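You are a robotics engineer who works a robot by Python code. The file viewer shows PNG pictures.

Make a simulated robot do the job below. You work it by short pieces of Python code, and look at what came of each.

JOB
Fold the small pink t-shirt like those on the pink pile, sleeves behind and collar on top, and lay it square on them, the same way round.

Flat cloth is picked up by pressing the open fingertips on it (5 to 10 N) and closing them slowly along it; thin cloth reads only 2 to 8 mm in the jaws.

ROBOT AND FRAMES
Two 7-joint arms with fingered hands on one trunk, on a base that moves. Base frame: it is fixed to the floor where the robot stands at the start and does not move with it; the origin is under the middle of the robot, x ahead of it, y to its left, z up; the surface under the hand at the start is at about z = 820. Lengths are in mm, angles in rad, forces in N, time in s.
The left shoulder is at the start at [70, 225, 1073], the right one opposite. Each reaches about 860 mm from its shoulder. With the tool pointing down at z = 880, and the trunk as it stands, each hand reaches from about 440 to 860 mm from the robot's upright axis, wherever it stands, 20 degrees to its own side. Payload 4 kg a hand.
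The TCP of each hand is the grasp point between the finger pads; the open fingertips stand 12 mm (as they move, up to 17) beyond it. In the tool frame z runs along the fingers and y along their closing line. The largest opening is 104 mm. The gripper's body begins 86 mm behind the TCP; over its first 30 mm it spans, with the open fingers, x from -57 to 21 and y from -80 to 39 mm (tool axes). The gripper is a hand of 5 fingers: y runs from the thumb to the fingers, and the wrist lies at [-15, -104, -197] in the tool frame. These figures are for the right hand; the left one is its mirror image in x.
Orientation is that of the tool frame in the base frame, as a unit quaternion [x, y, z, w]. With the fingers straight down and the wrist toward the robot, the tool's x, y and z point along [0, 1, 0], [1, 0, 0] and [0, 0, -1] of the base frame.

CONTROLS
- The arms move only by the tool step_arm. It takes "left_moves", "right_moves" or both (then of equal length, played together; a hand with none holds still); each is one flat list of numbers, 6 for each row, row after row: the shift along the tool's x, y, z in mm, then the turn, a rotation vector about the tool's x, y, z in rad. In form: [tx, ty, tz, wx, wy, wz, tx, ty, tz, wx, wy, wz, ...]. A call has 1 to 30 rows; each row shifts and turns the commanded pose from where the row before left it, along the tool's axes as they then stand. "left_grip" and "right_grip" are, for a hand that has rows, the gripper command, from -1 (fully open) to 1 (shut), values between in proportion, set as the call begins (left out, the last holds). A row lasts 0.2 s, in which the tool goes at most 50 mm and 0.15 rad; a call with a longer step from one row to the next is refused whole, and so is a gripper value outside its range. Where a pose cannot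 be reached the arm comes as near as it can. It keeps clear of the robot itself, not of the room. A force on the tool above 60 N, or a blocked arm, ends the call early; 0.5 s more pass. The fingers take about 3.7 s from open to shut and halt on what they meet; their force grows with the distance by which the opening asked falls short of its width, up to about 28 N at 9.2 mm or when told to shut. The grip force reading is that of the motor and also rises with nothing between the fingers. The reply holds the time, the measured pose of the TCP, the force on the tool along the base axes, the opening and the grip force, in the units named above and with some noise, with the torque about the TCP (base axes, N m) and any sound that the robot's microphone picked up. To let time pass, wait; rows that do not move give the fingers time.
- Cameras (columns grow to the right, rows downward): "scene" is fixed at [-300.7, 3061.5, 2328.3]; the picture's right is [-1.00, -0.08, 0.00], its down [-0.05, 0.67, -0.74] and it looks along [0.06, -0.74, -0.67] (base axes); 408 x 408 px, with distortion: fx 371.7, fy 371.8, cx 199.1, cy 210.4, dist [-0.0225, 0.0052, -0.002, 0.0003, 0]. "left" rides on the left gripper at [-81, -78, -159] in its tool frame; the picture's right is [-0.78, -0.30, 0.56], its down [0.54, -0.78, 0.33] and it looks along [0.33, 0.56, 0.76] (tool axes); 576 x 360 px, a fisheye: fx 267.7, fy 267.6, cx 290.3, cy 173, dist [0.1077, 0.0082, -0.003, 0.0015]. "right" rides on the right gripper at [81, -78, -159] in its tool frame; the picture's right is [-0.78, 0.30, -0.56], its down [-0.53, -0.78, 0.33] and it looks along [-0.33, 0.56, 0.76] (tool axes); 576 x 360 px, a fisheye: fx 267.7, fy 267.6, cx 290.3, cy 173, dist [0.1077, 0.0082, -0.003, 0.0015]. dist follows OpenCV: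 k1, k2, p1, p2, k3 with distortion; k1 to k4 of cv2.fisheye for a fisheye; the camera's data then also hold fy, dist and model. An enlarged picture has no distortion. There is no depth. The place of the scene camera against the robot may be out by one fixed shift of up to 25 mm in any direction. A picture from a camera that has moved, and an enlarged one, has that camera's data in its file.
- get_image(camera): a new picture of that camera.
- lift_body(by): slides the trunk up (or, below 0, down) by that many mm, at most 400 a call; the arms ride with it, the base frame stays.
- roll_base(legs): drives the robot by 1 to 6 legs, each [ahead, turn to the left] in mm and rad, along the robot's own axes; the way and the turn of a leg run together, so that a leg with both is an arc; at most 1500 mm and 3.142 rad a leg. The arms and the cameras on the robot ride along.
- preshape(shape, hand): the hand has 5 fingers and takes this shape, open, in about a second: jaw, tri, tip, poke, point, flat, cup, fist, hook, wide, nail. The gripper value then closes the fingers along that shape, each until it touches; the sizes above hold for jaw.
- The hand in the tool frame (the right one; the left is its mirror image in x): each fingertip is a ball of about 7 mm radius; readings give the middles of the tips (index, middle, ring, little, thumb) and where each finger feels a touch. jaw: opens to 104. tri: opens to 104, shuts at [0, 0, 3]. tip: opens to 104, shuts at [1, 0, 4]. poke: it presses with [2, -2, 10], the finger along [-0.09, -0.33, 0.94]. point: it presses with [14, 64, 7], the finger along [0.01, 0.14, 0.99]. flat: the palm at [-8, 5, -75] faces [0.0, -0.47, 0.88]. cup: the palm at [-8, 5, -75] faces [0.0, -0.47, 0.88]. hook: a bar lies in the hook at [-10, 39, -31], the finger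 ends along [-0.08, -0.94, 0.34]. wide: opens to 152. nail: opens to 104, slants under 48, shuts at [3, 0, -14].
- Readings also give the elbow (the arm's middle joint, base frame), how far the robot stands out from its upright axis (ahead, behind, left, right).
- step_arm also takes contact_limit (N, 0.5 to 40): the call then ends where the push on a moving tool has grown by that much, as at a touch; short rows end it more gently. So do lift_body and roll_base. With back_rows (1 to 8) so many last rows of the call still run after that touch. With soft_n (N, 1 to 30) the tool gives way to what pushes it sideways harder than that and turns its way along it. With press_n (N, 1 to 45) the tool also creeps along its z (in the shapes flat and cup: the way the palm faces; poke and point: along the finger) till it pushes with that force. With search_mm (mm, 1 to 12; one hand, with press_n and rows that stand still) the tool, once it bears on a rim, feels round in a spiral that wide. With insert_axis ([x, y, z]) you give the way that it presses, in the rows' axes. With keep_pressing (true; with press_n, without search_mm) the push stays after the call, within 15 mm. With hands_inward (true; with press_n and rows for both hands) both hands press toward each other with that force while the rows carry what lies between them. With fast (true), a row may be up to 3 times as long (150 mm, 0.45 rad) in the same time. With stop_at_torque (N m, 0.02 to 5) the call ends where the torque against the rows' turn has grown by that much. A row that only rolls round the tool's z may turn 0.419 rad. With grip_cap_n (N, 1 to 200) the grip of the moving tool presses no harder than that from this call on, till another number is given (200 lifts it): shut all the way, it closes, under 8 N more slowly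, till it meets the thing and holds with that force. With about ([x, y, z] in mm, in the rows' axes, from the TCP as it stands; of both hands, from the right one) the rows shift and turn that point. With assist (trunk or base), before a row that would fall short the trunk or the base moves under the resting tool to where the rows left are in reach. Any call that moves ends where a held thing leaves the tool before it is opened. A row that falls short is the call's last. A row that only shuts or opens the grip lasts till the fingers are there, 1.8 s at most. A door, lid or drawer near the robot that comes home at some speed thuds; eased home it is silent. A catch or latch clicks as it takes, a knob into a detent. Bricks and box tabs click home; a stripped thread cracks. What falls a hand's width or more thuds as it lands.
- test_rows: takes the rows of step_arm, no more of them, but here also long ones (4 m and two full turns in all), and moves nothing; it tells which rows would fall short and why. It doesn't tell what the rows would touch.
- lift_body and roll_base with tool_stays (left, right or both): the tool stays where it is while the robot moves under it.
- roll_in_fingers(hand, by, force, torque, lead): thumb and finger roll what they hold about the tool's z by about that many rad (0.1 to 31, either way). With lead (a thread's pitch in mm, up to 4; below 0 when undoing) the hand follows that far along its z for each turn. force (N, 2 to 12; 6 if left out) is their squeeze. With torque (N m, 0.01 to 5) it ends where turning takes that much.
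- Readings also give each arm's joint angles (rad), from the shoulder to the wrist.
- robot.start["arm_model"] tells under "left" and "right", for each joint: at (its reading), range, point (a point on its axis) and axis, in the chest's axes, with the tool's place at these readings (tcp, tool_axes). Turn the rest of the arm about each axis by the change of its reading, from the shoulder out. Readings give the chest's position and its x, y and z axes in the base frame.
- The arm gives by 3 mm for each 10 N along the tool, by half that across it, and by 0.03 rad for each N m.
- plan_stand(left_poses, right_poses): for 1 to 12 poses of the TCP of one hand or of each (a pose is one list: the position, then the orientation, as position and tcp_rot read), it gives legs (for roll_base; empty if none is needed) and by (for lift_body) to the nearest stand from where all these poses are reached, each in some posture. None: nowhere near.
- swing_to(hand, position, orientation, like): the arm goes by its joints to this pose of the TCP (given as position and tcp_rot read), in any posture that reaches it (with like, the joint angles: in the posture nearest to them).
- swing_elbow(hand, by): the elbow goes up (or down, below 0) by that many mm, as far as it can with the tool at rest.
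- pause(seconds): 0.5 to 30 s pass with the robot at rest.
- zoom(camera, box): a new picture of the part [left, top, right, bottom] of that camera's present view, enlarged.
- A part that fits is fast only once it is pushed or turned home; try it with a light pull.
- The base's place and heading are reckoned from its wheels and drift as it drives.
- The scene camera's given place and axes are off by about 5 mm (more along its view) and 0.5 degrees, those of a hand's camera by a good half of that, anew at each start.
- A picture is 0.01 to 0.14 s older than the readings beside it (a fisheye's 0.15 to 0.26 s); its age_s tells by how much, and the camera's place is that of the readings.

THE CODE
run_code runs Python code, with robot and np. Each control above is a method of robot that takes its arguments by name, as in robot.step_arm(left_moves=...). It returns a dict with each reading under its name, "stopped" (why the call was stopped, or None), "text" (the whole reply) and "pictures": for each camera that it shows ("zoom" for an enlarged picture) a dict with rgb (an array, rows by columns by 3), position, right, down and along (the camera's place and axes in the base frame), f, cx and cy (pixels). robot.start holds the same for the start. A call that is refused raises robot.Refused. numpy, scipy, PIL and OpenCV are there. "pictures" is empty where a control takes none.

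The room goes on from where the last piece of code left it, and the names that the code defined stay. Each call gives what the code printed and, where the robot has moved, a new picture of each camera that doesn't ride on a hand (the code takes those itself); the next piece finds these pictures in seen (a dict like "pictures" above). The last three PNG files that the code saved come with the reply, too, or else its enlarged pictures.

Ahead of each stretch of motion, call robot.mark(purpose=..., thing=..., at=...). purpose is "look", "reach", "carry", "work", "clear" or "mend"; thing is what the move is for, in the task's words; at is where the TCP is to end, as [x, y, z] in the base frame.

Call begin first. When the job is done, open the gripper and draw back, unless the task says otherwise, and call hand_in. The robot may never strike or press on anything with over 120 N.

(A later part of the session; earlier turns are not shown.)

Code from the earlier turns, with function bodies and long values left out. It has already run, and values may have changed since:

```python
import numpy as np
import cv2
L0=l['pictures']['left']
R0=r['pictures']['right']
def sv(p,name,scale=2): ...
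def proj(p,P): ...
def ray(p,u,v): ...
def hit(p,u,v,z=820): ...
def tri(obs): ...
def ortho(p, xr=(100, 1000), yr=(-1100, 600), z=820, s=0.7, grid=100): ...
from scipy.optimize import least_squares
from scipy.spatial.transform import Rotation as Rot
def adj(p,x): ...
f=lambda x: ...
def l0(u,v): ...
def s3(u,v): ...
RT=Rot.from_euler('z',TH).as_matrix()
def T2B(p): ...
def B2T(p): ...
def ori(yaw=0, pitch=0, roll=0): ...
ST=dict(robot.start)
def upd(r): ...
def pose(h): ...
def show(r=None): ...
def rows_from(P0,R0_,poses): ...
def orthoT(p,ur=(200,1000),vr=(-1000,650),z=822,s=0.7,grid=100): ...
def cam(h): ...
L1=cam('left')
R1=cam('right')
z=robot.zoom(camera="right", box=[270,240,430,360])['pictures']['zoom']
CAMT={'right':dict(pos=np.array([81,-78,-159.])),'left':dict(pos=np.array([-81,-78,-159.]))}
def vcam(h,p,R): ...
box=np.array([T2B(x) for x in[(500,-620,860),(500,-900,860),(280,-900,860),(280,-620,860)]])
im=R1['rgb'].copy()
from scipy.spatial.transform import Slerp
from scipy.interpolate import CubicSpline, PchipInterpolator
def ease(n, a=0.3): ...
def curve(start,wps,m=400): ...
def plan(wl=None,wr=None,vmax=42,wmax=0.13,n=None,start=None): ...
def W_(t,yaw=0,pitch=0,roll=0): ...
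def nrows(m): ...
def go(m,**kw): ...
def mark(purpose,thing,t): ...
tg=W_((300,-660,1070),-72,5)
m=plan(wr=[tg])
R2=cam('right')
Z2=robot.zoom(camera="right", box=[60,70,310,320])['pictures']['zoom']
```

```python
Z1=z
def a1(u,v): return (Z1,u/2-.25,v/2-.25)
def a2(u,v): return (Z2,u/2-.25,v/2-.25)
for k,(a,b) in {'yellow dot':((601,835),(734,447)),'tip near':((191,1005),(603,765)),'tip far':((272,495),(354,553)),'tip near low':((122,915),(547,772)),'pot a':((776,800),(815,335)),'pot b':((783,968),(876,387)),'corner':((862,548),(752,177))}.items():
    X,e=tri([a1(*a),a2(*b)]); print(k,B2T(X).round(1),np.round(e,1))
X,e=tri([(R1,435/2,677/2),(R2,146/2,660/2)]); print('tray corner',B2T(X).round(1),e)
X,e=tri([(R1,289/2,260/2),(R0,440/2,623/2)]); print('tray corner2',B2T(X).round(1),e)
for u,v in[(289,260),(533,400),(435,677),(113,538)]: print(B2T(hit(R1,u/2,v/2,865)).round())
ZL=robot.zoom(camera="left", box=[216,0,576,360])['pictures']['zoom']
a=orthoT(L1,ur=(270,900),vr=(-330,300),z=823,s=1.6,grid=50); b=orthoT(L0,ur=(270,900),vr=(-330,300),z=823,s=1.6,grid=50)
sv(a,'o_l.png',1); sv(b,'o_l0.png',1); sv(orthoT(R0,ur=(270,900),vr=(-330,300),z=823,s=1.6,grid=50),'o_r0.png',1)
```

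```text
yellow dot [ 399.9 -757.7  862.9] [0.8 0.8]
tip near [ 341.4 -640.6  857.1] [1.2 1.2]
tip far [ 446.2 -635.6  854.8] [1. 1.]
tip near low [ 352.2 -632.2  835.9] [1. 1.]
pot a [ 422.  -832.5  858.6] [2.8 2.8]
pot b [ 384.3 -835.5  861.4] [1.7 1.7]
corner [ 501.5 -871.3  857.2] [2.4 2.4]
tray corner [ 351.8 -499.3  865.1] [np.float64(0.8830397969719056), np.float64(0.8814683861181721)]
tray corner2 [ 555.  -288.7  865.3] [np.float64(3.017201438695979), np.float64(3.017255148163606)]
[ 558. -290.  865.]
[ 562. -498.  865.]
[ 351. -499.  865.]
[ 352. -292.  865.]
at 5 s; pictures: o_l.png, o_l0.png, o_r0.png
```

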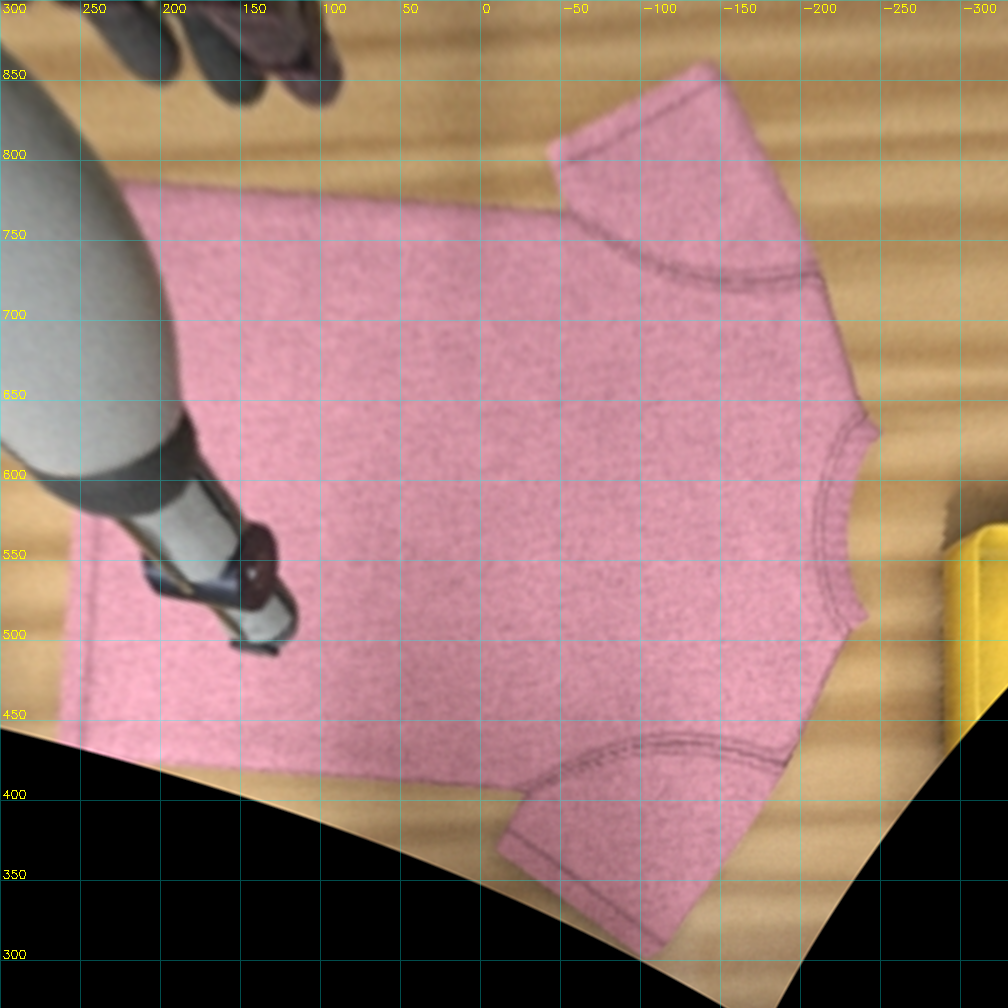

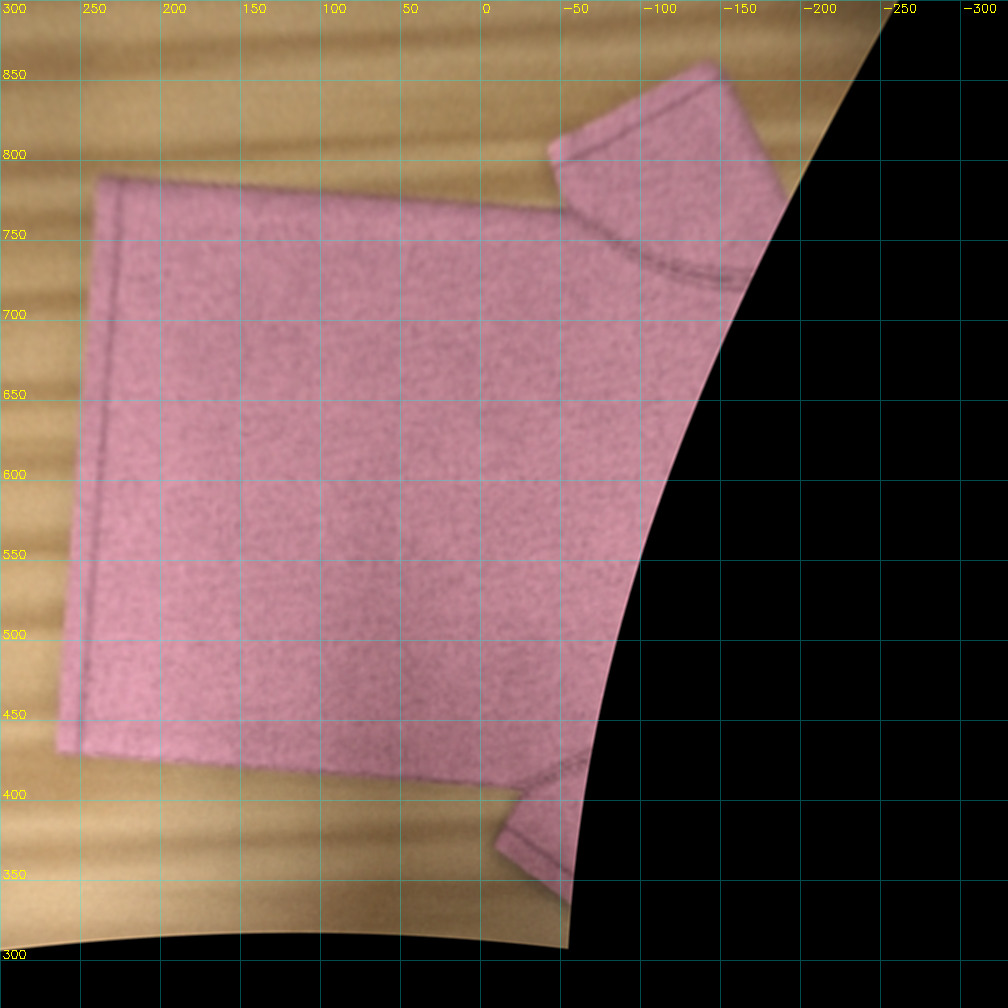

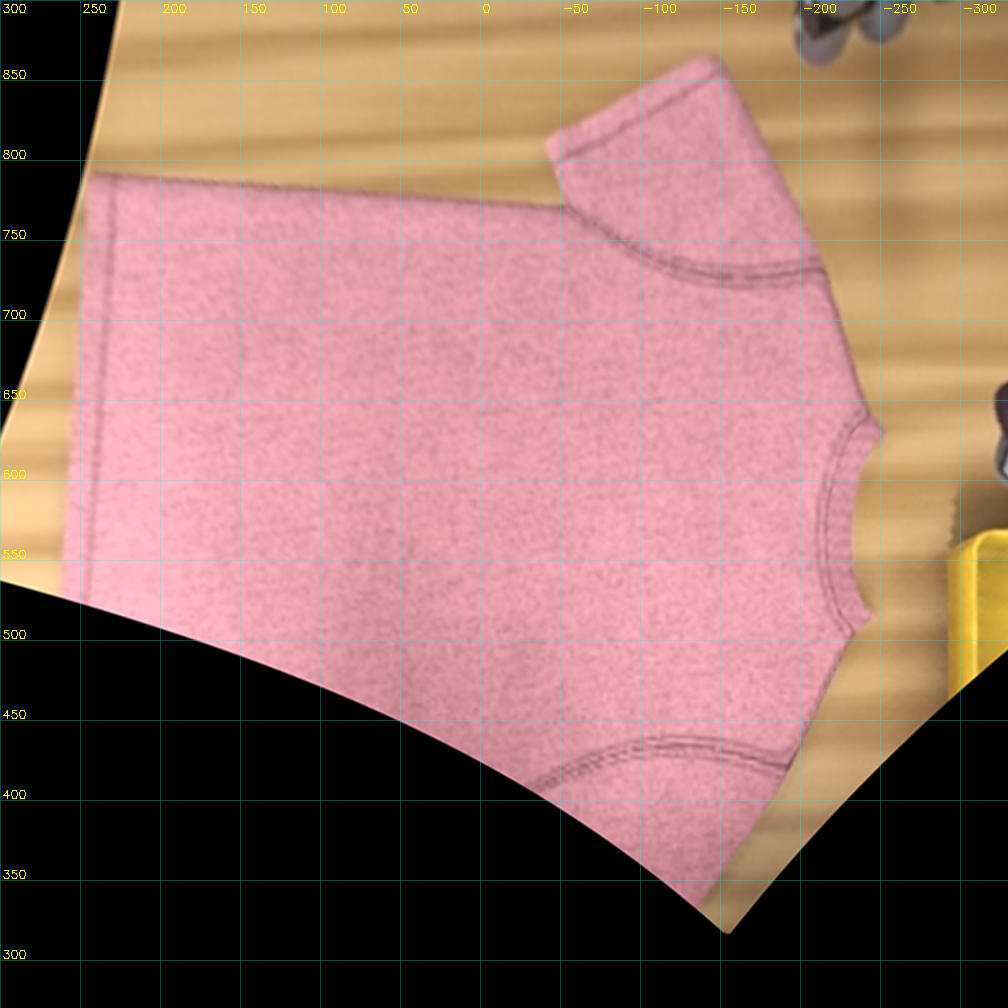

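```python
AM=robot.start['arm_model']
def fk(h,q):
    m=AM[h]; R=np.eye(3); t=np.zeros(3); pts=[]; axs=[]
    for i in range(7):
        p=R@np.array(m['point'][i])+t; a=R@np.array(m['axis'][i]); a/=np.linalg.norm(a)
        pts.append(p);axs.append(a)
        Q=Rot.from_rotvec(a*(q[i]-m['at'][i])).as_matrix()
        R=Q@R; t=Q@(t-p)+p
    return R@np.array(m['tcp'])+t, R@np.array(m['tool_axes']).T, np.array(pts), np.array(axs)
for h in('left','right'):
    p,R,pts_,_=fk(h,ST[h+'_joint angles']); C=np.array(ST['chest axes']); 
    Rc=Rot.from_euler('z',ST['robot x, y, heading'][2]).as_matrix()
    print(h,(Rc@p+ST['chest position']).round(1),pose(h)[0],Rot.from_matrix((Rc@R).T@pose(h)[1]).magnitude())
def ik(h,P,Rw,base,q0=None,zc=1073):
    # base=(u,v,heading deg in T)
    Rc=RT@Rot.from_euler('z',base[2],degrees=True).as_matrix(); c=T2B([base[0],base[1],zc])
    Pt=Rc.T@(P-c); Rt=Rc.T@Rw; lo,hi=np.array(AM[h]['range']).T
    q0=np.clip(np.array(q0 if q0 is not None else ST[h+'_joint angles']),lo+.051,hi-.051)
    def f(q):
        p,R,_,_=fk(h,q); return np.r_[p-Pt,200*Rot.from_matrix(R@Rt.T).as_rotvec(),0.3*(q-q0)]
    s=least_squares(f,q0,bounds=(lo+.05,hi-.05),max_nfev=60)
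    p,R,pts,_=fk(h,s.x)
    return s.x,np.linalg.norm(s.fun[:6]),np.array([B2T(Rc@x+c) for x in pts])
SA=-4.4; SO=np.array([571.5,-246.5])
def S2T(a,b,z):
    c,s=np.cos(np.radians(SA)),np.sin(np.radians(SA)); return np.array([SO[0]+c*a-s*b,SO[1]+s*a+c*b,z])
def T2S(t):
    c,s=np.cos(np.radians(SA)),np.sin(np.radians(SA)); d=np.asarray(t[:2])-SO; return np.array([c*d[0]+s*d[1],-s*d[0]+c*d[1],t[2]])
def WS(a,b,z,yaw=0,pitch=0,roll=0): return W_(S2T(a,b,z),yaw+SA,pitch,roll)
np.set_printoptions(suppress=True,linewidth=160)
for bu in(-60,-100,-140):
    print('base',bu)
    for h,ps in(('left',[WS(-166,466,837,-80),WS(-96,445,890,-80),WS(-30,445,850,-80,0,0)]),('right',[WS(-243,133,837,13),WS(-96,135,950,13,-10),WS(30,135,850,5,-30)])):
        q=AM[h]['at']
        for p in ps:
            q,e,pt=ik(h,*p,(bu,0,-2.2),q); print(h,q.round(2),round(e,1),'elb',pt[3].round(),'wr',pt[5].round())
print(robot.plan_stand(left_poses=[list(map(float,np.r_[p,Rot.from_matrix(R).as_quat()])) for p,R in [WS(-166,466,837,-80),WS(-30,445,850,-80)]],right_poses=[list(map(float,np.r_[p,Rot.from_matrix(R).as_quat()])) for p,R in [WS(-243,133,837,13),WS(30,135,850,5,-30)]])['text'])
```

```text
left [ 482.5 -214.2 1143.3] [ 482.6 -215.  1143.1] 0.0017254614502714208
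right [  29.9 -724.  1071.6] [  28.8 -724.5 1070.6] 0.0003009233238738774
base -60
left [ 1.27  1.12 -1.3   1.73  1.95 -1.17 -0.94] 0.0 elb [ 185.  504. 1030.] wr [ 447.  336. 1034.]
left [ 1.41  0.9  -1.28  1.46  1.96 -1.32 -0.93] 0.0 elb [ 246.  460. 1044.] wr [ 515.  310. 1087.]
left [ 1.39  0.69 -1.3   1.09  1.95 -1.33 -1.12] 0.0 elb [ 288.  408. 1030.] wr [ 581.  305. 1047.]
right [-0.83  2.52  0.25  2.46  2.81  0.62 -0.43] 94.1 elb [ 207. -425. 1240.] wr [ 236. -250.  985.]
right [-1.1   2.52  1.24  1.83  1.51 -1.11  1.05] 17.6 elb [ 246. -415. 1193.] wr [ 408. -152. 1160.]
right [-1.1   2.52  0.91  1.59  1.78 -0.74  0.87] 125.5 elb [ 246. -417. 1187.] wr [ 478. -236. 1086.]
base -100
left [ 1.25  1.01 -1.23  1.56  1.92 -1.25 -0.99] 0.0 elb [ 174.  483. 1018.] wr [ 447.  336. 1034.]
left [ 1.4   0.78 -1.23  1.24  1.93 -1.39 -1.01] 0.0 elb [ 233.  431. 1038.] wr [ 515.  310. 1087.]
left [ 1.41  0.53 -1.25  0.77  1.91 -1.42 -1.25] 0.0 elb [ 276.  361. 1032.] wr [ 581.  305. 1047.]
right [-0.85  2.52  0.3   2.35  2.81  0.53 -0.41] 95.7 elb [ 171. -424. 1237.] wr [ 230. -251.  986.]
right [-1.1   2.52  1.2   1.74  1.53 -1.02  0.97] 33.6 elb [ 206. -415. 1192.] wr [ 393. -170. 1157.]
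right [-1.1   2.52  0.89  1.55  1.78 -0.68  0.84] 149.1 elb [ 206. -418. 1187.] wr [ 446. -247. 1087.]
base -140
left [ 1.27  0.89 -1.21  1.36  1.91 -1.31 -1.06] 0.0 elb [ 162.  459. 1014.] wr [ 447.  336. 1034.]
left [ 1.43  0.64 -1.22  0.98  1.91 -1.45 -1.12] 0.0 elb [ 219.  394. 1042.] wr [ 515.  310. 1087.]
left [ 1.51  0.22 -1.21  0.13  1.86 -1.52 -1.56] 4.5 elb [ 266.  265. 1060.] wr [ 574.  304. 1048.]
right [-1.1   2.52  0.92  2.2   0.91 -0.92  1.66] 20.2 elb [ 166. -417. 1187.] wr [ 236. -153. 1040.]
right [-1.1   2.52  1.16  1.67  1.55 -0.92  0.9 ] 51.9 elb [ 166. -415. 1192.] wr [ 373. -187. 1153.]
right [-1.1   2.52  0.88  1.51  1.78 -0.62  0.83] 174.1 elb [ 166. -418. 1187.] wr [ 413. -257. 1088.]
legs: [[150.0, 0.0]]
by: 200.0
at 5 s; pictures: scene
```

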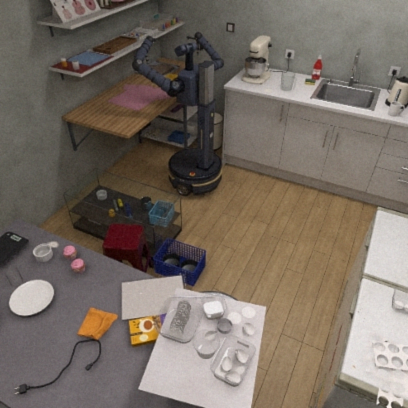

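```python
print(ST['right_joint angles'],ST['left_joint angles'])
def P7(w): return list(map(float,np.r_[w[0],Rot.from_matrix(w[1]).as_quat()]))
def ps(l,r):
    o=robot.plan_stand(left_poses=[P7(x) for x in l],right_poses=[P7(x) for x in r]); return o['text'].replace('\n',' ')
nl=[WS(-166,466,837,-80),WS(-30,445,850,-80)]; nr=[WS(-243,133,837,13),WS(30,135,850,5,-30)]
fl=[WS(155,466,837,60),WS(40,445,850,60)]; fr=[WS(243,133,837,-13),WS(-30,135,850,-5,30)]
print('near',ps(nl,nr)); print('near, no pitch',ps(nl,[nr[0],WS(30,135,850,5,0)])); print('far',ps(fl,fr)); print('all',ps(nl+fl,nr+fr))
Q0=[1.3,1.0,-1.2,1.7,1.7,-1.3,0.3]
for bu,zc in((-60,1073),(-100,1073),(-140,1073),(0,1200),(70,1200)):
    print('base',bu,zc)
    for h,pp in(('right',nr+fr),('left',nl+fl)):
        for p in pp:
            q,e,pt=ik(h,*p,(bu,0,-2.2),Q0,zc); print(' ',h,q.round(2),round(e,1),'elb',pt[3].round(),'wr',pt[5].round())
```

```text
[-0.654, 1.395, 1.431, 1.857, 0.845, -2.011, 0.89] [2.098, 0.293, -1.407, 1.531, 1.452, -1.695, 1.222]
near legs: [[150.0, 0.0]] by: 200.0
near, no pitch legs: [] by: 100.0
far legs: [[0.0, 0.464], [167.7, 0.0], [0.0, -0.464]] by: 100.0
all legs: [[225.0, 0.0]] by: 200.0
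base -60 1073
  right [ 1.14  0.68 -1.31  2.43  0.69 -1.71  1.36] 0.0 elb [ 240. -429.  966.] wr [ 238. -126. 1034.]
  right [ 1.54  0.07 -1.47  0.55  1.42 -1.49  0.43] 0.0 elb [ 331. -243. 1066.] wr [ 620. -129. 1073.]
  right [ 1.47 -0.13 -1.38  0.13  0.93 -0.75  0.71] 64.9 elb [ 327. -179. 1043.] wr [ 633. -133. 1015.]
  right [ 1.09  0.52 -1.34  1.92  0.02 -1.51  1.42] 0.0 elb [ 260. -385.  941.] wr [363. -94. 969.]
  left [ 1.11  1.09 -1.09  1.73  1.87 -1.25 -0.91] 0.0 elb [ 184.  500. 1007.] wr [ 447.  336. 1034.]
  left [ 1.29  0.66 -1.1   1.09  1.81 -1.42 -1.09] 0.0 elb [ 288.  402. 1007.] wr [ 581.  305. 1047.]
  left [ 1.5  -0.03 -1.48  0.13  0.84 -1.19  1.3 ] 26.6 elb [ 345.  178. 1051.] wr [ 652.  137. 1030.]
  left [ 1.49  0.38 -1.5   1.1   0.84 -1.67  1.69] 0.0 elb [ 335.  315. 1048.] wr [ 574.  116. 1047.]
base -100 1073
  right [ 1.19  0.68 -1.32  2.3   0.72 -1.61  1.3 ] 0.0 elb [ 205. -429.  978.] wr [ 238. -126. 1034.]
  right [ 1.56 -0.13 -1.34  0.13  1.31 -1.4   0.21] 16.6 elb [ 288. -179. 1073.] wr [ 595. -133. 1073.]
  right [ 1.46 -0.11 -1.55  0.13  1.06 -0.65  0.75] 96.1 elb [ 287. -182. 1039.] wr [ 593. -140. 1007.]
  right [ 1.12  0.48 -1.33  1.77  0.04 -1.41  1.4 ] 0.0 elb [ 230. -373.  947.] wr [363. -94. 969.]
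  left [ 1.14  0.98 -1.08  1.56  1.86 -1.31 -0.96] 0.0 elb [ 173.  479. 1000.] wr [ 447.  336. 1034.]
  left [ 1.36  0.51 -1.11  0.77  1.79 -1.47 -1.24] 0.0 elb [ 276.  357. 1020.] wr [ 581.  305. 1047.]
  left [ 1.48 -0.02 -1.4   0.13  0.75 -1.09  1.31] 54.8 elb [ 306.  183. 1048.] wr [ 613.  145. 1024.]
  left [ 1.53  0.25 -1.58  0.8   0.91 -1.53  1.58] 0.0 elb [ 305.  271. 1060.] wr [ 574.  116. 1047.]
base -140 1073
  right [ 1.22  0.66 -1.32  2.17  0.75 -1.53  1.22] 0.0 elb [ 171. -425.  984.] wr [ 238. -126. 1034.]
  right [ 1.55 -0.12 -1.27  0.13  1.23 -1.31  0.21] 43.1 elb [ 249. -181. 1072.] wr [ 556. -138. 1071.]
  right [ 1.44 -0.11 -1.37  0.13  0.84 -0.58  0.78] 128.4 elb [ 247. -185. 1035.] wr [ 553. -146. 1000.]
  right [ 1.16  0.43 -1.33  1.61  0.07 -1.3   1.37] 0.0 elb [ 201. -358.  955.] wr [363. -94. 969.]
  left [ 1.19  0.87 -1.08  1.36  1.84 -1.37 -1.04] 0.0 elb [162. 454. 997.] wr [ 447.  336. 1034.]
  left [ 1.51  0.22 -1.22  0.13  1.87 -1.52 -1.56] 4.5 elb [ 266.  265. 1060.] wr [ 574.  304. 1048.]
  left [ 1.47 -0.01 -1.34  0.13  0.67 -0.99  1.33] 83.8 elb [ 266.  187. 1044.] wr [ 573.  154. 1017.]
  left [ 1.52 -0.07 -1.47  0.13  0.85 -1.31  1.29] 2.6 elb [ 264.  168. 1060.] wr [ 570.  117. 1047.]
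base 0 1200
  right [ 0.69  0.71 -1.45  2.42  0.14 -1.61  1.35] 0.0 elb [ 222. -434.  998.] wr [ 238. -126. 1034.]
  right [ 1.32  0.27 -1.51  1.    1.29 -1.34  0.7 ] 0.0 elb [ 371. -309. 1120.] wr [ 620. -129. 1073.]
  right [ 1.29 -0.13 -1.45  0.13  0.89 -0.68  0.81] 36.8 elb [ 376. -176. 1113.] wr [ 671. -127. 1030.]
  right [ 0.83  0.54 -1.48  1.91 -0.3  -1.47  1.6 ] 0.0 elb [ 272. -389. 1003.] wr [363. -94. 969.]
  left [ 0.88  1.18 -1.24  1.84  1.79 -0.92 -1.02] 0.0 elb [ 205.  515. 1113.] wr [ 447.  336. 1034.]
  left [ 1.02  0.79 -1.14  1.31  1.77 -1.16 -1.12] 0.0 elb [ 300.  435. 1079.] wr [ 581.  305. 1047.]
  left [ 1.32 -0.02 -1.76  0.18  1.03 -1.14  1.46] 0.0 elb [ 396.  183. 1116.] wr [ 690.  129. 1034.]
  left [ 1.2   0.47 -1.45  1.32  0.65 -1.64  1.88] 0.0 elb [ 367.  343. 1093.] wr [ 574.  116. 1047.]
base 70 1200
  right [ 1.16  0.46 -2.12  2.46  0.22 -1.75  1.96] 26.9 elb [ 400. -369. 1070.] wr [ 253. -101. 1020.]
  right [ 1.26  0.45 -1.49  1.4   1.21 -1.4   0.92] 0.0 elb [ 419. -363. 1109.] wr [ 620. -129. 1073.]
  right [ 1.3   0.08 -1.59  0.62  0.87 -0.94  1.08] 0.0 elb [ 449. -247. 1111.] wr [ 720. -116. 1034.]
  right [ 0.74  0.59 -1.53  2.1  -0.41 -1.62  1.61] 0.0 elb [ 318. -400.  989.] wr [363. -94. 969.]
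  left [ 0.88  1.34 -1.37  2.08  1.74 -0.77 -0.96] 0.0 elb [ 235.  536. 1143.] wr [ 447.  336. 1034.]
  left [ 0.95  0.97 -1.19  1.64  1.76 -1.04 -0.99] 0.0 elb [ 326.  478. 1090.] wr [ 581.  305. 1047.]
  left [ 1.25  0.38 -1.52  1.05  0.7  -1.48  1.79] 0.0 elb [ 450.  314. 1102.] wr [ 690.  129. 1034.]
  left [ 1.1   0.59 -1.39  1.65  0.6  -1.8   1.99] 0.0 elb [ 411.  379. 1074.] wr [ 574.  116. 1047.]
at 5 s; pictures: scene
```

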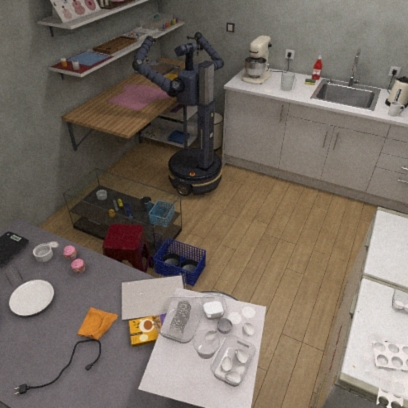

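```python
mark("reach","small pink t-shirt",S2T(-243,133,870))
r=upd(robot.lift_body(by=150,tool_stays="both")); show(r)
print(ST['right_joint angles'],ST['left_joint angles'])
wl=[WS(-166,440,960,-60),WS(-166,466,865,-80)]
wr=[W_((360,-330,1020),-20),WS(-243,120,930,10),WS(-243,133,865,13)]
m=plan(wl,wr); print(nrows(m)); print(robot.test_rows(**m)['text'])
```

```text
left T [ 527.9  -16.7 1142.2] z [-0.  0. -1.] y [ 1.   -0.04 -0.  ] F [-1.   1.   0.2] w 103.6 gf 0.1 elb [ 382.  309. 1317.]
right T [ 300.5 -659.8 1068.9] z [ 0.03 -0.08 -1.  ] y [ 0.31 -0.95  0.09] F [ 0.2  0.9 -0.7] w 103.6 gf 0.1 elb [ -32. -529. 1126.]
t 7.8 base [-0.3, -2.2, -0.425] chest [0.1, -0.4, 1220.7]
[-0.771, 1.126, 1.176, 2.025, 0.724, -1.707, 1.051] [1.881, 0.365, -1.555, 1.813, 1.243, -1.546, 1.45]
25
right hand would fall short: row 11, 12, 13, 14, 15, 16, 17, 18 (row 11: joint 4 at its end (1 is at the shoulder); short by 12.0 mm and 0.035 rad; another posture of the arm reaches the last pose; with assist the robot looks for a place from which the rows are in reach)
left fingertips at the last pose, as now bent (base frame): [[474.0, -7.0, 863.0], [490.0, -13.0, 862.0], [506.0, -19.0, 866.0], [522.0, -20.0, 885.0], [513.0, 103.0, 864.0]]
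right fingertips at the last pose, as now bent (base frame): [[335.0, -223.0, 864.0], [332.0, -239.0, 863.0], [328.0, -256.0, 867.0], [323.0, -270.0, 886.0], [220.0, -201.0, 865.0]]
at 8 s; pictures: scene
```

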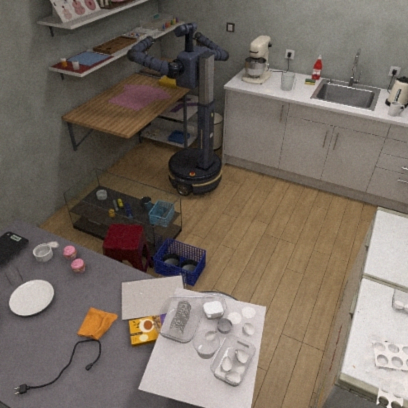

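```python
def coarse(start,wps): return rows_from(start[0],start[1],wps)
for via in[(440,-400,1000),(470,-380,980),(420,-420,960)]:
    wr=[W_(via,-30),WS(-215,90,915,8),WS(-243,133,865,13)]
    m=plan(wl,wr); print(via,nrows(m)); print(robot.test_rows(**m)['text'].split('\n')[0])
    wr2=wr+[WS(-243,133,837,13),WS(-96,135,950,10,-10),WS(30,135,850,5,-25)]
    print('  fold:',robot.test_rows(right_moves=coarse(pose('right'),wr2))['text'].split('\n')[0])
wl2=wl+[WS(-166,466,837,-80),WS(-96,445,890,-80),WS(-30,445,850,-80,0,0)]
print(robot.test_rows(left_moves=coarse(pose('left'),wl2))['text'].split('\n')[0])
```

```text
(440, -400, 1000) 23
right hand would fall short: row 17, 19, 20, 21, 22, 23 (row 17: joint 4 at its end (1 is at the shoulder); short by 29.0 mm and 0.052 rad; another posture of the arm reaches the last pose; with assist the robot looks for a place from which the rows are in reach)
  fold: right hand would fall short: row 2, 3, 4, 5, 6 (row 2: joint 4 at its end (1 is at the shoulder); short by 93.0 mm and 0.192 rad; another posture of the arm reaches the last pose; with assist the robot looks for a place from which the rows are in reach)
(470, -380, 980) 24
every row is in reach
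  fold: every row is in reach
(420, -420, 960) 23
every row is in reach
  fold: right hand would fall short: row 2, 3, 4, 5, 6 (row 2: joint 4 at its end (1 is at the shoulder); short by 97.0 mm and 0.209 rad; another posture of the arm reaches the last pose; with assist the robot looks for a place from which the rows are in reach)
every row is in reach
at 8 s; pictures: scene
```

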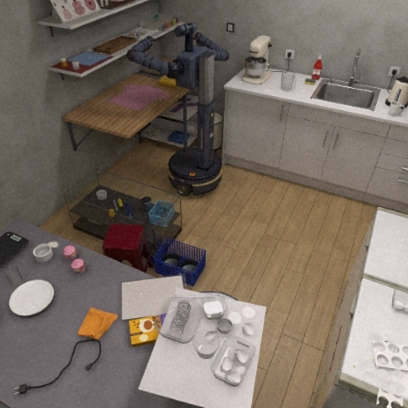

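```python
def G(w): return float(1-2*w/104)
wr=[W_((470,-380,980),-30),WS(-215,90,915,8),WS(-243,133,865,13)]
m=plan(wl,wr)
mark("reach","near sleeve and near hem corner of the small pink t-shirt",S2T(-243,133,865))
r=go(m,left_grip=G(42),right_grip=G(42))
print(ST['right_joint angles'],ST['left_joint angles']); print(ST['left_fingertips'],ST['right_fingertips'])
def tips(h):
    p,R=pose(h); return np.array([p+R@np.array(t) for t in ST[h+'_fingertips']])
def orthoS(p,ar=(-320,320),br=(-60,560),z=823,s=1.6,grid=50):
    q=dict(p); Rs=Rot.from_euler('z',SA,degrees=True).as_matrix()
    q['position']=T2S(B2T(p['position']))
    for k in('right','down','along'): q[k]=Rs.T@B2T(p[k])
    return ortho(q,xr=ar,yr=br,z=z,s=s,grid=grid)
def B2S(p): return T2S(B2T(p))
def look(z=823,ar=(-320,320),br=(-60,560),s=1.3):
    global CL,CR
    CL=cam('left');CR=cam('right')
    sv(np.vstack([CL['rgb'],CR['rgb']]),'hands.png',2)
    ims=[]
    for c in(CL,CR):
        im=orthoS(c,ar,br,z,s)
        for h in('left','right'):
            for t in tips(h):
                q=B2S(t); cv2.circle(im,(int((br[1]-q[1])*s),int((ar[1]-q[0])*s)),int(7*s),(0,0,255),1)
        ims.append(im)
    sv(np.hstack(ims),'ortho.png',1)
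    for h in('left','right'): print(h,'S',B2S(pose(h)[0]).round(1),'tips',[B2S(t).round().tolist() for t in tips(h)])
look()
```

```text
left T [442.3 230.6 865.6] z [ 0.   -0.01 -1.  ] y [ 0.1  -0.99  0.01] F [-1.8  0.9  1.2] w 41.6 gf 0.1 elb [ 221.  517. 1179.]
right T [338.6 -94.6 866.7] z [-0.  0. -1.] y [ 0.99  0.15 -0.  ] F [-0.  -0.2 -0.6] w 42.0 gf 0.1 elb [ 153. -406.  961.]
t 14.0 base [-0.3, -2.2, -0.425] chest [0.2, -0.1, 1223.1]
[0.326, 0.613, -1.073, 2.438, 0.04, -1.655, 1.021] [1.267, 1.199, -1.71, 1.852, 1.943, -0.778, -1.075]
[[-5.7, 27.8, 4.0], [10.6, 27.3, 3.7], [27.5, 29.1, 0.2], [41.4, 31.0, -12.0], [0.1, -28.4, 3.6]] [[6.1, 27.9, 4.1], [-10.8, 27.7, 3.6], [-26.9, 29.5, 0.2], [-43.1, 31.3, -11.4], [-0.1, -28.7, 3.1]]
left S [-165.4  465.8  865.6] tips [[-166.0, 437.0, 862.0], [-150.0, 441.0, 862.0], [-133.0, 442.0, 866.0], [-119.0, 443.0, 878.0], [-170.0, 494.0, 862.0]]
right S [-243.8  133.6  866.7] tips [[-218.0, 146.0, 863.0], [-214.0, 129.0, 863.0], [-209.0, 114.0, 866.0], [-204.0, 99.0, 878.0], [-272.0, 127.0, 864.0]]
at 14 s; pictures: scene, hands.png, ortho.png
```

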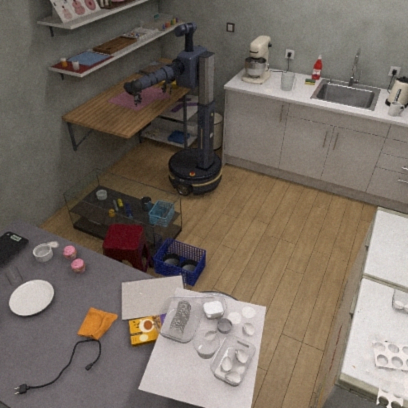

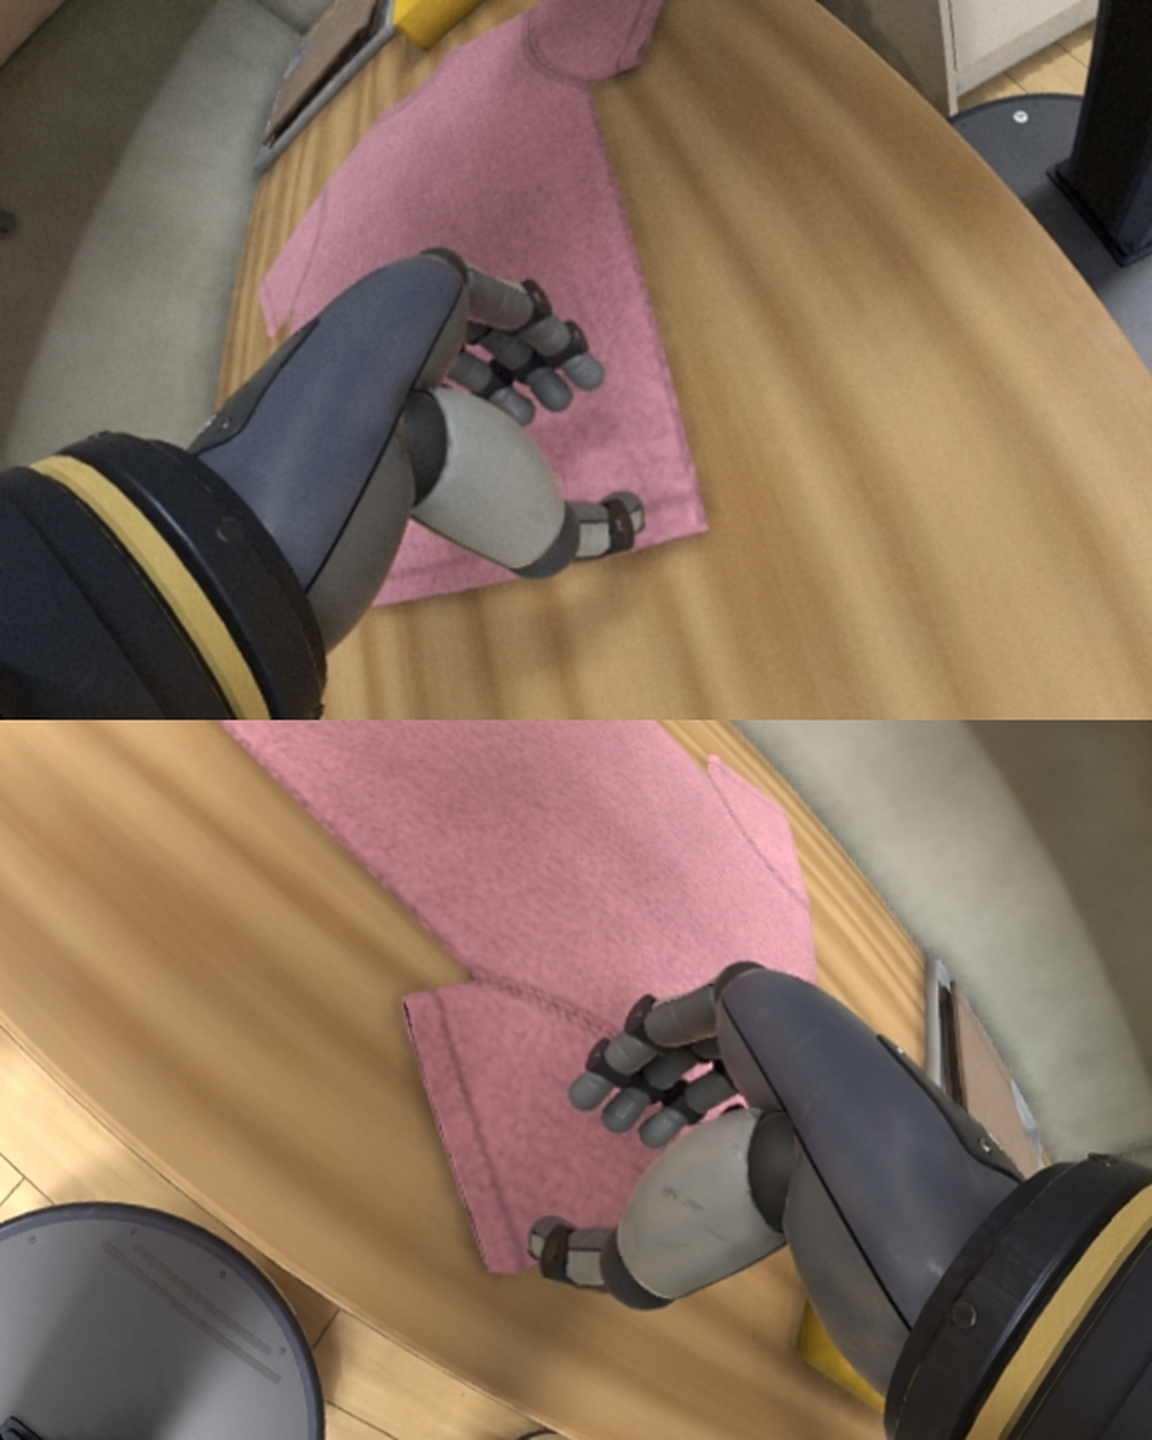

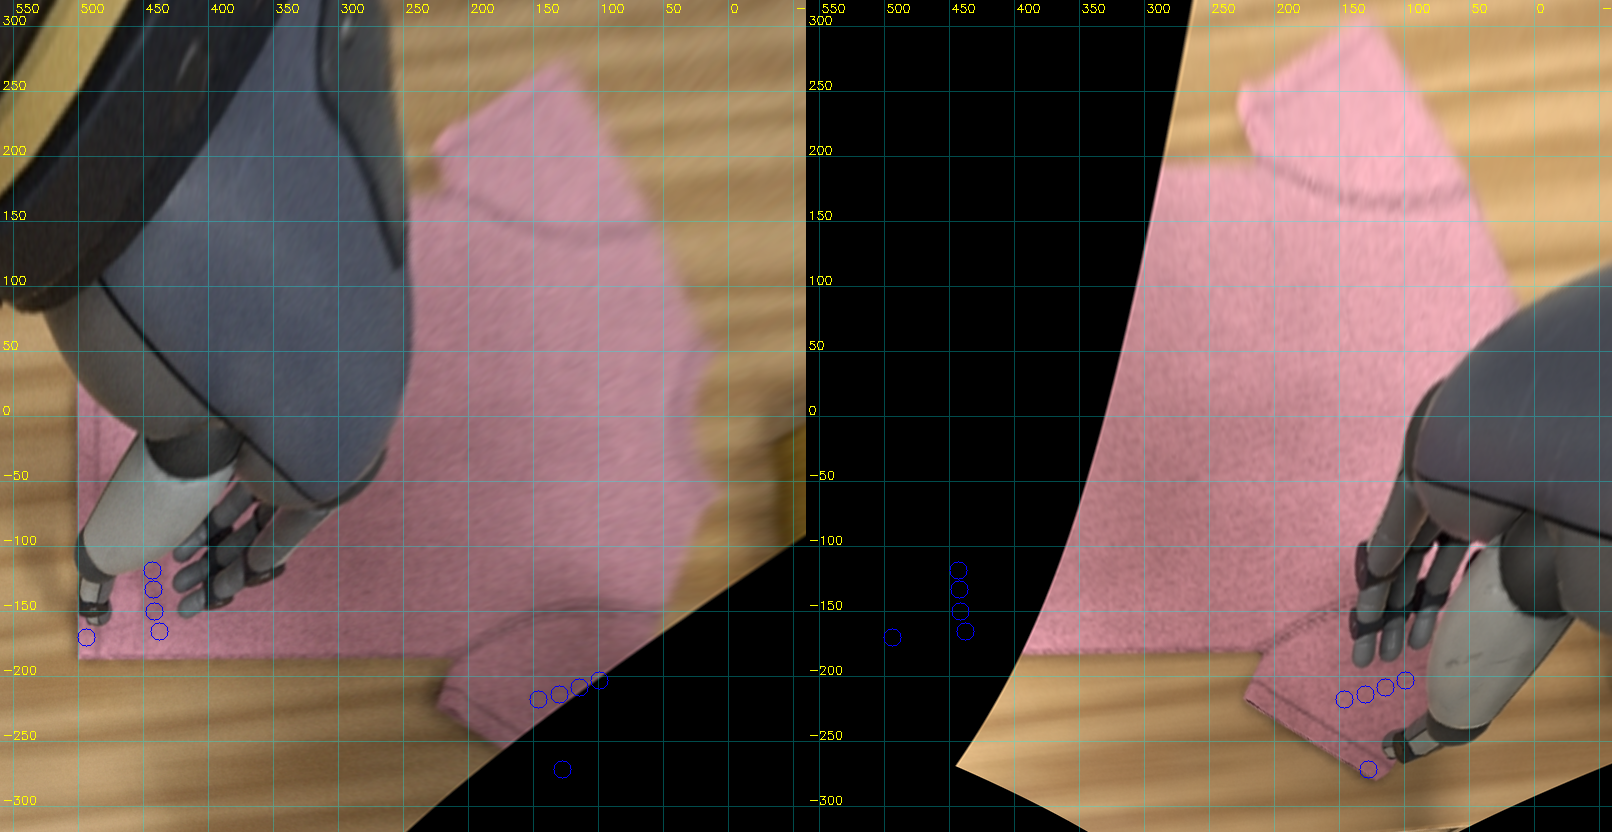

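```python
CL2,CR2=CL,CR
m=plan([WS(-168,465,839,-80)],[WS(-241,134,839,13)],vmax=12)
r=go(m)
r=upd(robot.step_arm(left_moves=[0]*6*5,right_moves=[0]*6*5,press_n=7)); print(r['text']); show(r)
for h in('left','right'): print(h,[B2S(t).round(1).tolist() for t in tips(h)])
```

```text
left T [439.6 229.9 838.7] z [-0.  0. -1.] y [ 0.09 -1.   -0.  ] F [-2.4  1.7  2. ] w 41.6 gf 0.0 elb [ 227.  513. 1169.]
right T [341.2 -94.5 838.9] z [-0.  0. -1.] y [ 0.99  0.14 -0.  ] F [-0.2  0.8  0. ] w 42.0 gf 0.0 elb [ 142. -409.  959.]
t 15.1 base [-0.3, -2.2, -0.425] chest [0.2, -0.1, 1223.1]
time: 16.6
left_position: [494.0, 47.4, 833.6]
left_tcp_rot: [0.989, -0.147, 0.0, -0.002]
left_wrist_force: [-0.2, 0.2, 3.6]
left_mean force: [-0.97, 1.4, 2.39]
left_wrist_torque: [-0.06, -0.27, 0.03]
left_gripper_width: 41.6
left_finger_force: 0.0
left_shape: jaw
left_fingertips: [[-5.7, 27.8, 4.0], [10.6, 27.3, 3.7], [27.5, 29.1, 0.2], [41.4, 31.0, -12.0], [0.7, -28.4, 2.8]]
left_joint angles: [1.201, 1.162, -1.719, 1.801, 1.934, -0.733, -1.122]
left_elbow: [405.0, 387.0, 1166.0]
right_position: [280.6, -216.1, 833.5]
right_tcp_rot: [0.787, 0.616, 0.002, 0.001]
right_wrist_force: [1.0, 0.3, 8.8]
right_mean force: [0.76, 0.28, 5.0]
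right_wrist_torque: [0.3, 0.18, 0.13]
right_gripper_width: 42.7
right_finger_force: 0.0
right_shape: jaw
right_fingertips: [[6.1, 27.9, 4.1], [-10.8, 27.7, 3.6], [-26.9, 29.5, 0.2], [-43.1, 31.3, -11.4], [-0.1, -28.9, 3.1]]
right_joint angles: [0.278, 0.625, -1.098, 2.356, -0.024, -1.545, 1.042]
right_elbow: [-26.0, -431.0, 958.0]
left joints allow a turn about the tool's z of: [2.618, -0.349]
right joints allow a turn about the tool's z of: [1.047, -5.236]
trunk travel left (down, up): [-718.0, 222.0]
robot x, y, heading: [-0.2, -2.2, -0.425]
stands out: [500.0, 270.0, 590.0, 480.0]
chest position: [-0.5, 0.4, 1223.2]
chest axes: [[0.9104, -0.4137, 0.0006], [0.4137, 0.9104, -0.0001], [-0.0005, 0.0003, 1.0]]
left T [439.5 230.5 833.6] z [-0.  0. -1.] y [ 0.09 -1.   -0.  ] F [-0.3  0.1  3.6] w 41.6 gf 0.0 elb [ 229.  511. 1166.]
right T [341.5 -94.1 833.5] z [ 0.  0. -1.] y [0.99 0.14 0.  ] F [0.8 0.7 8.8] w 42.7 gf 0.0 elb [ 139. -409.  958.]
t 16.6 base [-0.2, -2.2, -0.425] chest [-0.5, 0.4, 1223.2]
left [[-169.2, 437.2, 829.5], [-153.2, 440.4, 829.8], [-136.2, 441.5, 833.3], [-122.2, 441.9, 845.5], [-172.3, 493.6, 830.9]]
right [[-215.2, 146.4, 829.5], [-211.7, 129.9, 830.0], [-206.4, 114.6, 833.4], [-201.1, 99.1, 844.9], [-269.2, 127.9, 830.3]]
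at 17 s; pictures: scene
```

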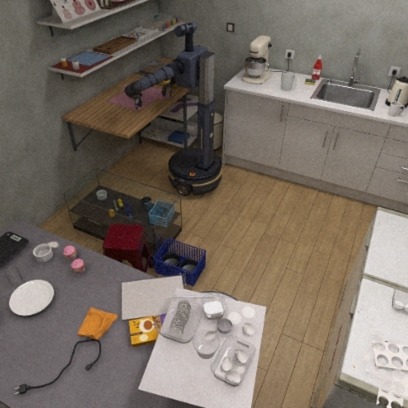

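```python
r=upd(robot.step_arm(left_moves=[0]*6*4,right_moves=[0]*6*4,press_n=7)); show(r); print(r['left_mean force'],r['right_mean force'])
if min(r['left_wrist_force'][2],r['right_wrist_force'][2])>4.5:
    mark("work","pinch near sleeve and near hem corner",S2T(-221,139,834))
    rows=[0,2.8,0,0,0,0]*7+[0]*6*4
    r=upd(robot.step_arm(left_moves=rows,right_moves=rows,press_n=7,left_grip=1,right_grip=1)); print(r['text']); show(r)
    look()
```

```text
left T [439.5 230.1 833.3] z [ 0.  0. -1.] y [ 0.09 -1.   -0.  ] F [-0.5  0.7  6.7] w 42.0 gf 0.1 elb [ 228.  511. 1166.]
right T [341.7 -93.8 833.8] z [-0.  0. -1.] y [ 0.99  0.14 -0.  ] F [1.  1.  6.7] w 42.3 gf 0.0 elb [ 140. -408.  958.]
t 17.7 base [-0.3, -2.2, -0.425] chest [-0.6, 0.2, 1223.1]
[-0.08, 0.51, 5.93] [1.02, 0.51, 7.61]
time: 20.2
left_position: [488.3, 28.0, 833.3]
left_tcp_rot: [0.989, -0.147, 0.002, -0.002]
left_wrist_force: [-0.4, 2.1, 5.4]
left_mean force: [-0.34, 2.34, 6.89]
left_wrist_torque: [-0.15, -0.24, 0.08]
left_gripper_width: 0.0
left_finger_force: 27.7
left_shape: jaw
left_fingertips: [[-6.8, 3.7, 4.1], [8.8, 2.9, 4.2], [27.2, -0.1, 1.1], [42.1, 1.5, -11.8], [1.2, -9.8, 2.6]]
left_joint angles: [1.206, 1.121, -1.724, 1.815, 1.88, -0.714, -1.044]
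left_elbow: [412.0, 377.0, 1163.0]
right_position: [299.7, -220.4, 833.7]
right_tcp_rot: [0.787, 0.617, 0.001, -0.001]
right_wrist_force: [-2.0, 1.2, 6.1]
right_mean force: [-1.42, 1.16, 5.98]
right_wrist_torque: [0.01, -0.2, 0.01]
right_gripper_width: 0.0
right_finger_force: 28.1
right_shape: jaw
right_fingertips: [[6.9, 3.1, 4.2], [-12.4, 3.0, 3.9], [-26.9, 0.0, 1.7], [-43.3, 0.5, -12.2], [-1.6, -7.2, 3.2]]
right_joint angles: [0.314, 0.599, -1.072, 2.307, 0.021, -1.532, 1.018]
right_elbow: [-13.0, -430.0, 957.0]
left joints allow a turn about the tool's z of: [2.793, -0.349]
right joints allow a turn about the tool's z of: [1.047, -4.712]
trunk travel left (down, up): [-718.0, 222.0]
robot x, y, heading: [-0.3, -2.2, -0.425]
stands out: [500.0, 270.0, 580.0, 470.0]
chest position: [-0.7, 0.3, 1223.1]
chest axes: [[0.9104, -0.4136, 0.0007], [0.4136, 0.9104, 0.0], [-0.0007, 0.0003, 1.0]]
left T [441.5 210.4 833.3] z [ 0.  0. -1.] y [ 0.09 -1.   -0.  ] F [-1.2  1.8  5.4] w 0.0 gf 27.7 elb [ 239.  505. 1163.]
right T [360.8 -90.8 833.7] z [-0.  0. -1.] y [ 0.99  0.15 -0.  ] F [-2.3  0.4  6.1] w 0.0 gf 28.1 elb [ 150. -403.  957.]
t 20.2 base [-0.3, -2.2, -0.425] chest [-0.7, 0.3, 1223.1]
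left S [-164.6  445.6  833.3] tips [[-171.0, 441.0, 829.0], [-155.0, 444.0, 829.0], [-138.0, 450.0, 832.0], [-123.0, 451.0, 845.0], [-165.0, 455.0, 831.0]]
right S [-222.1  139.1  833.7] tips [[-221.0, 146.0, 830.0], [-216.0, 128.0, 830.0], [-216.0, 113.0, 832.0], [-212.0, 97.0, 846.0], [-229.0, 136.0, 830.0]]
at 21 s; pictures: scene, hands.png, ortho.png
```

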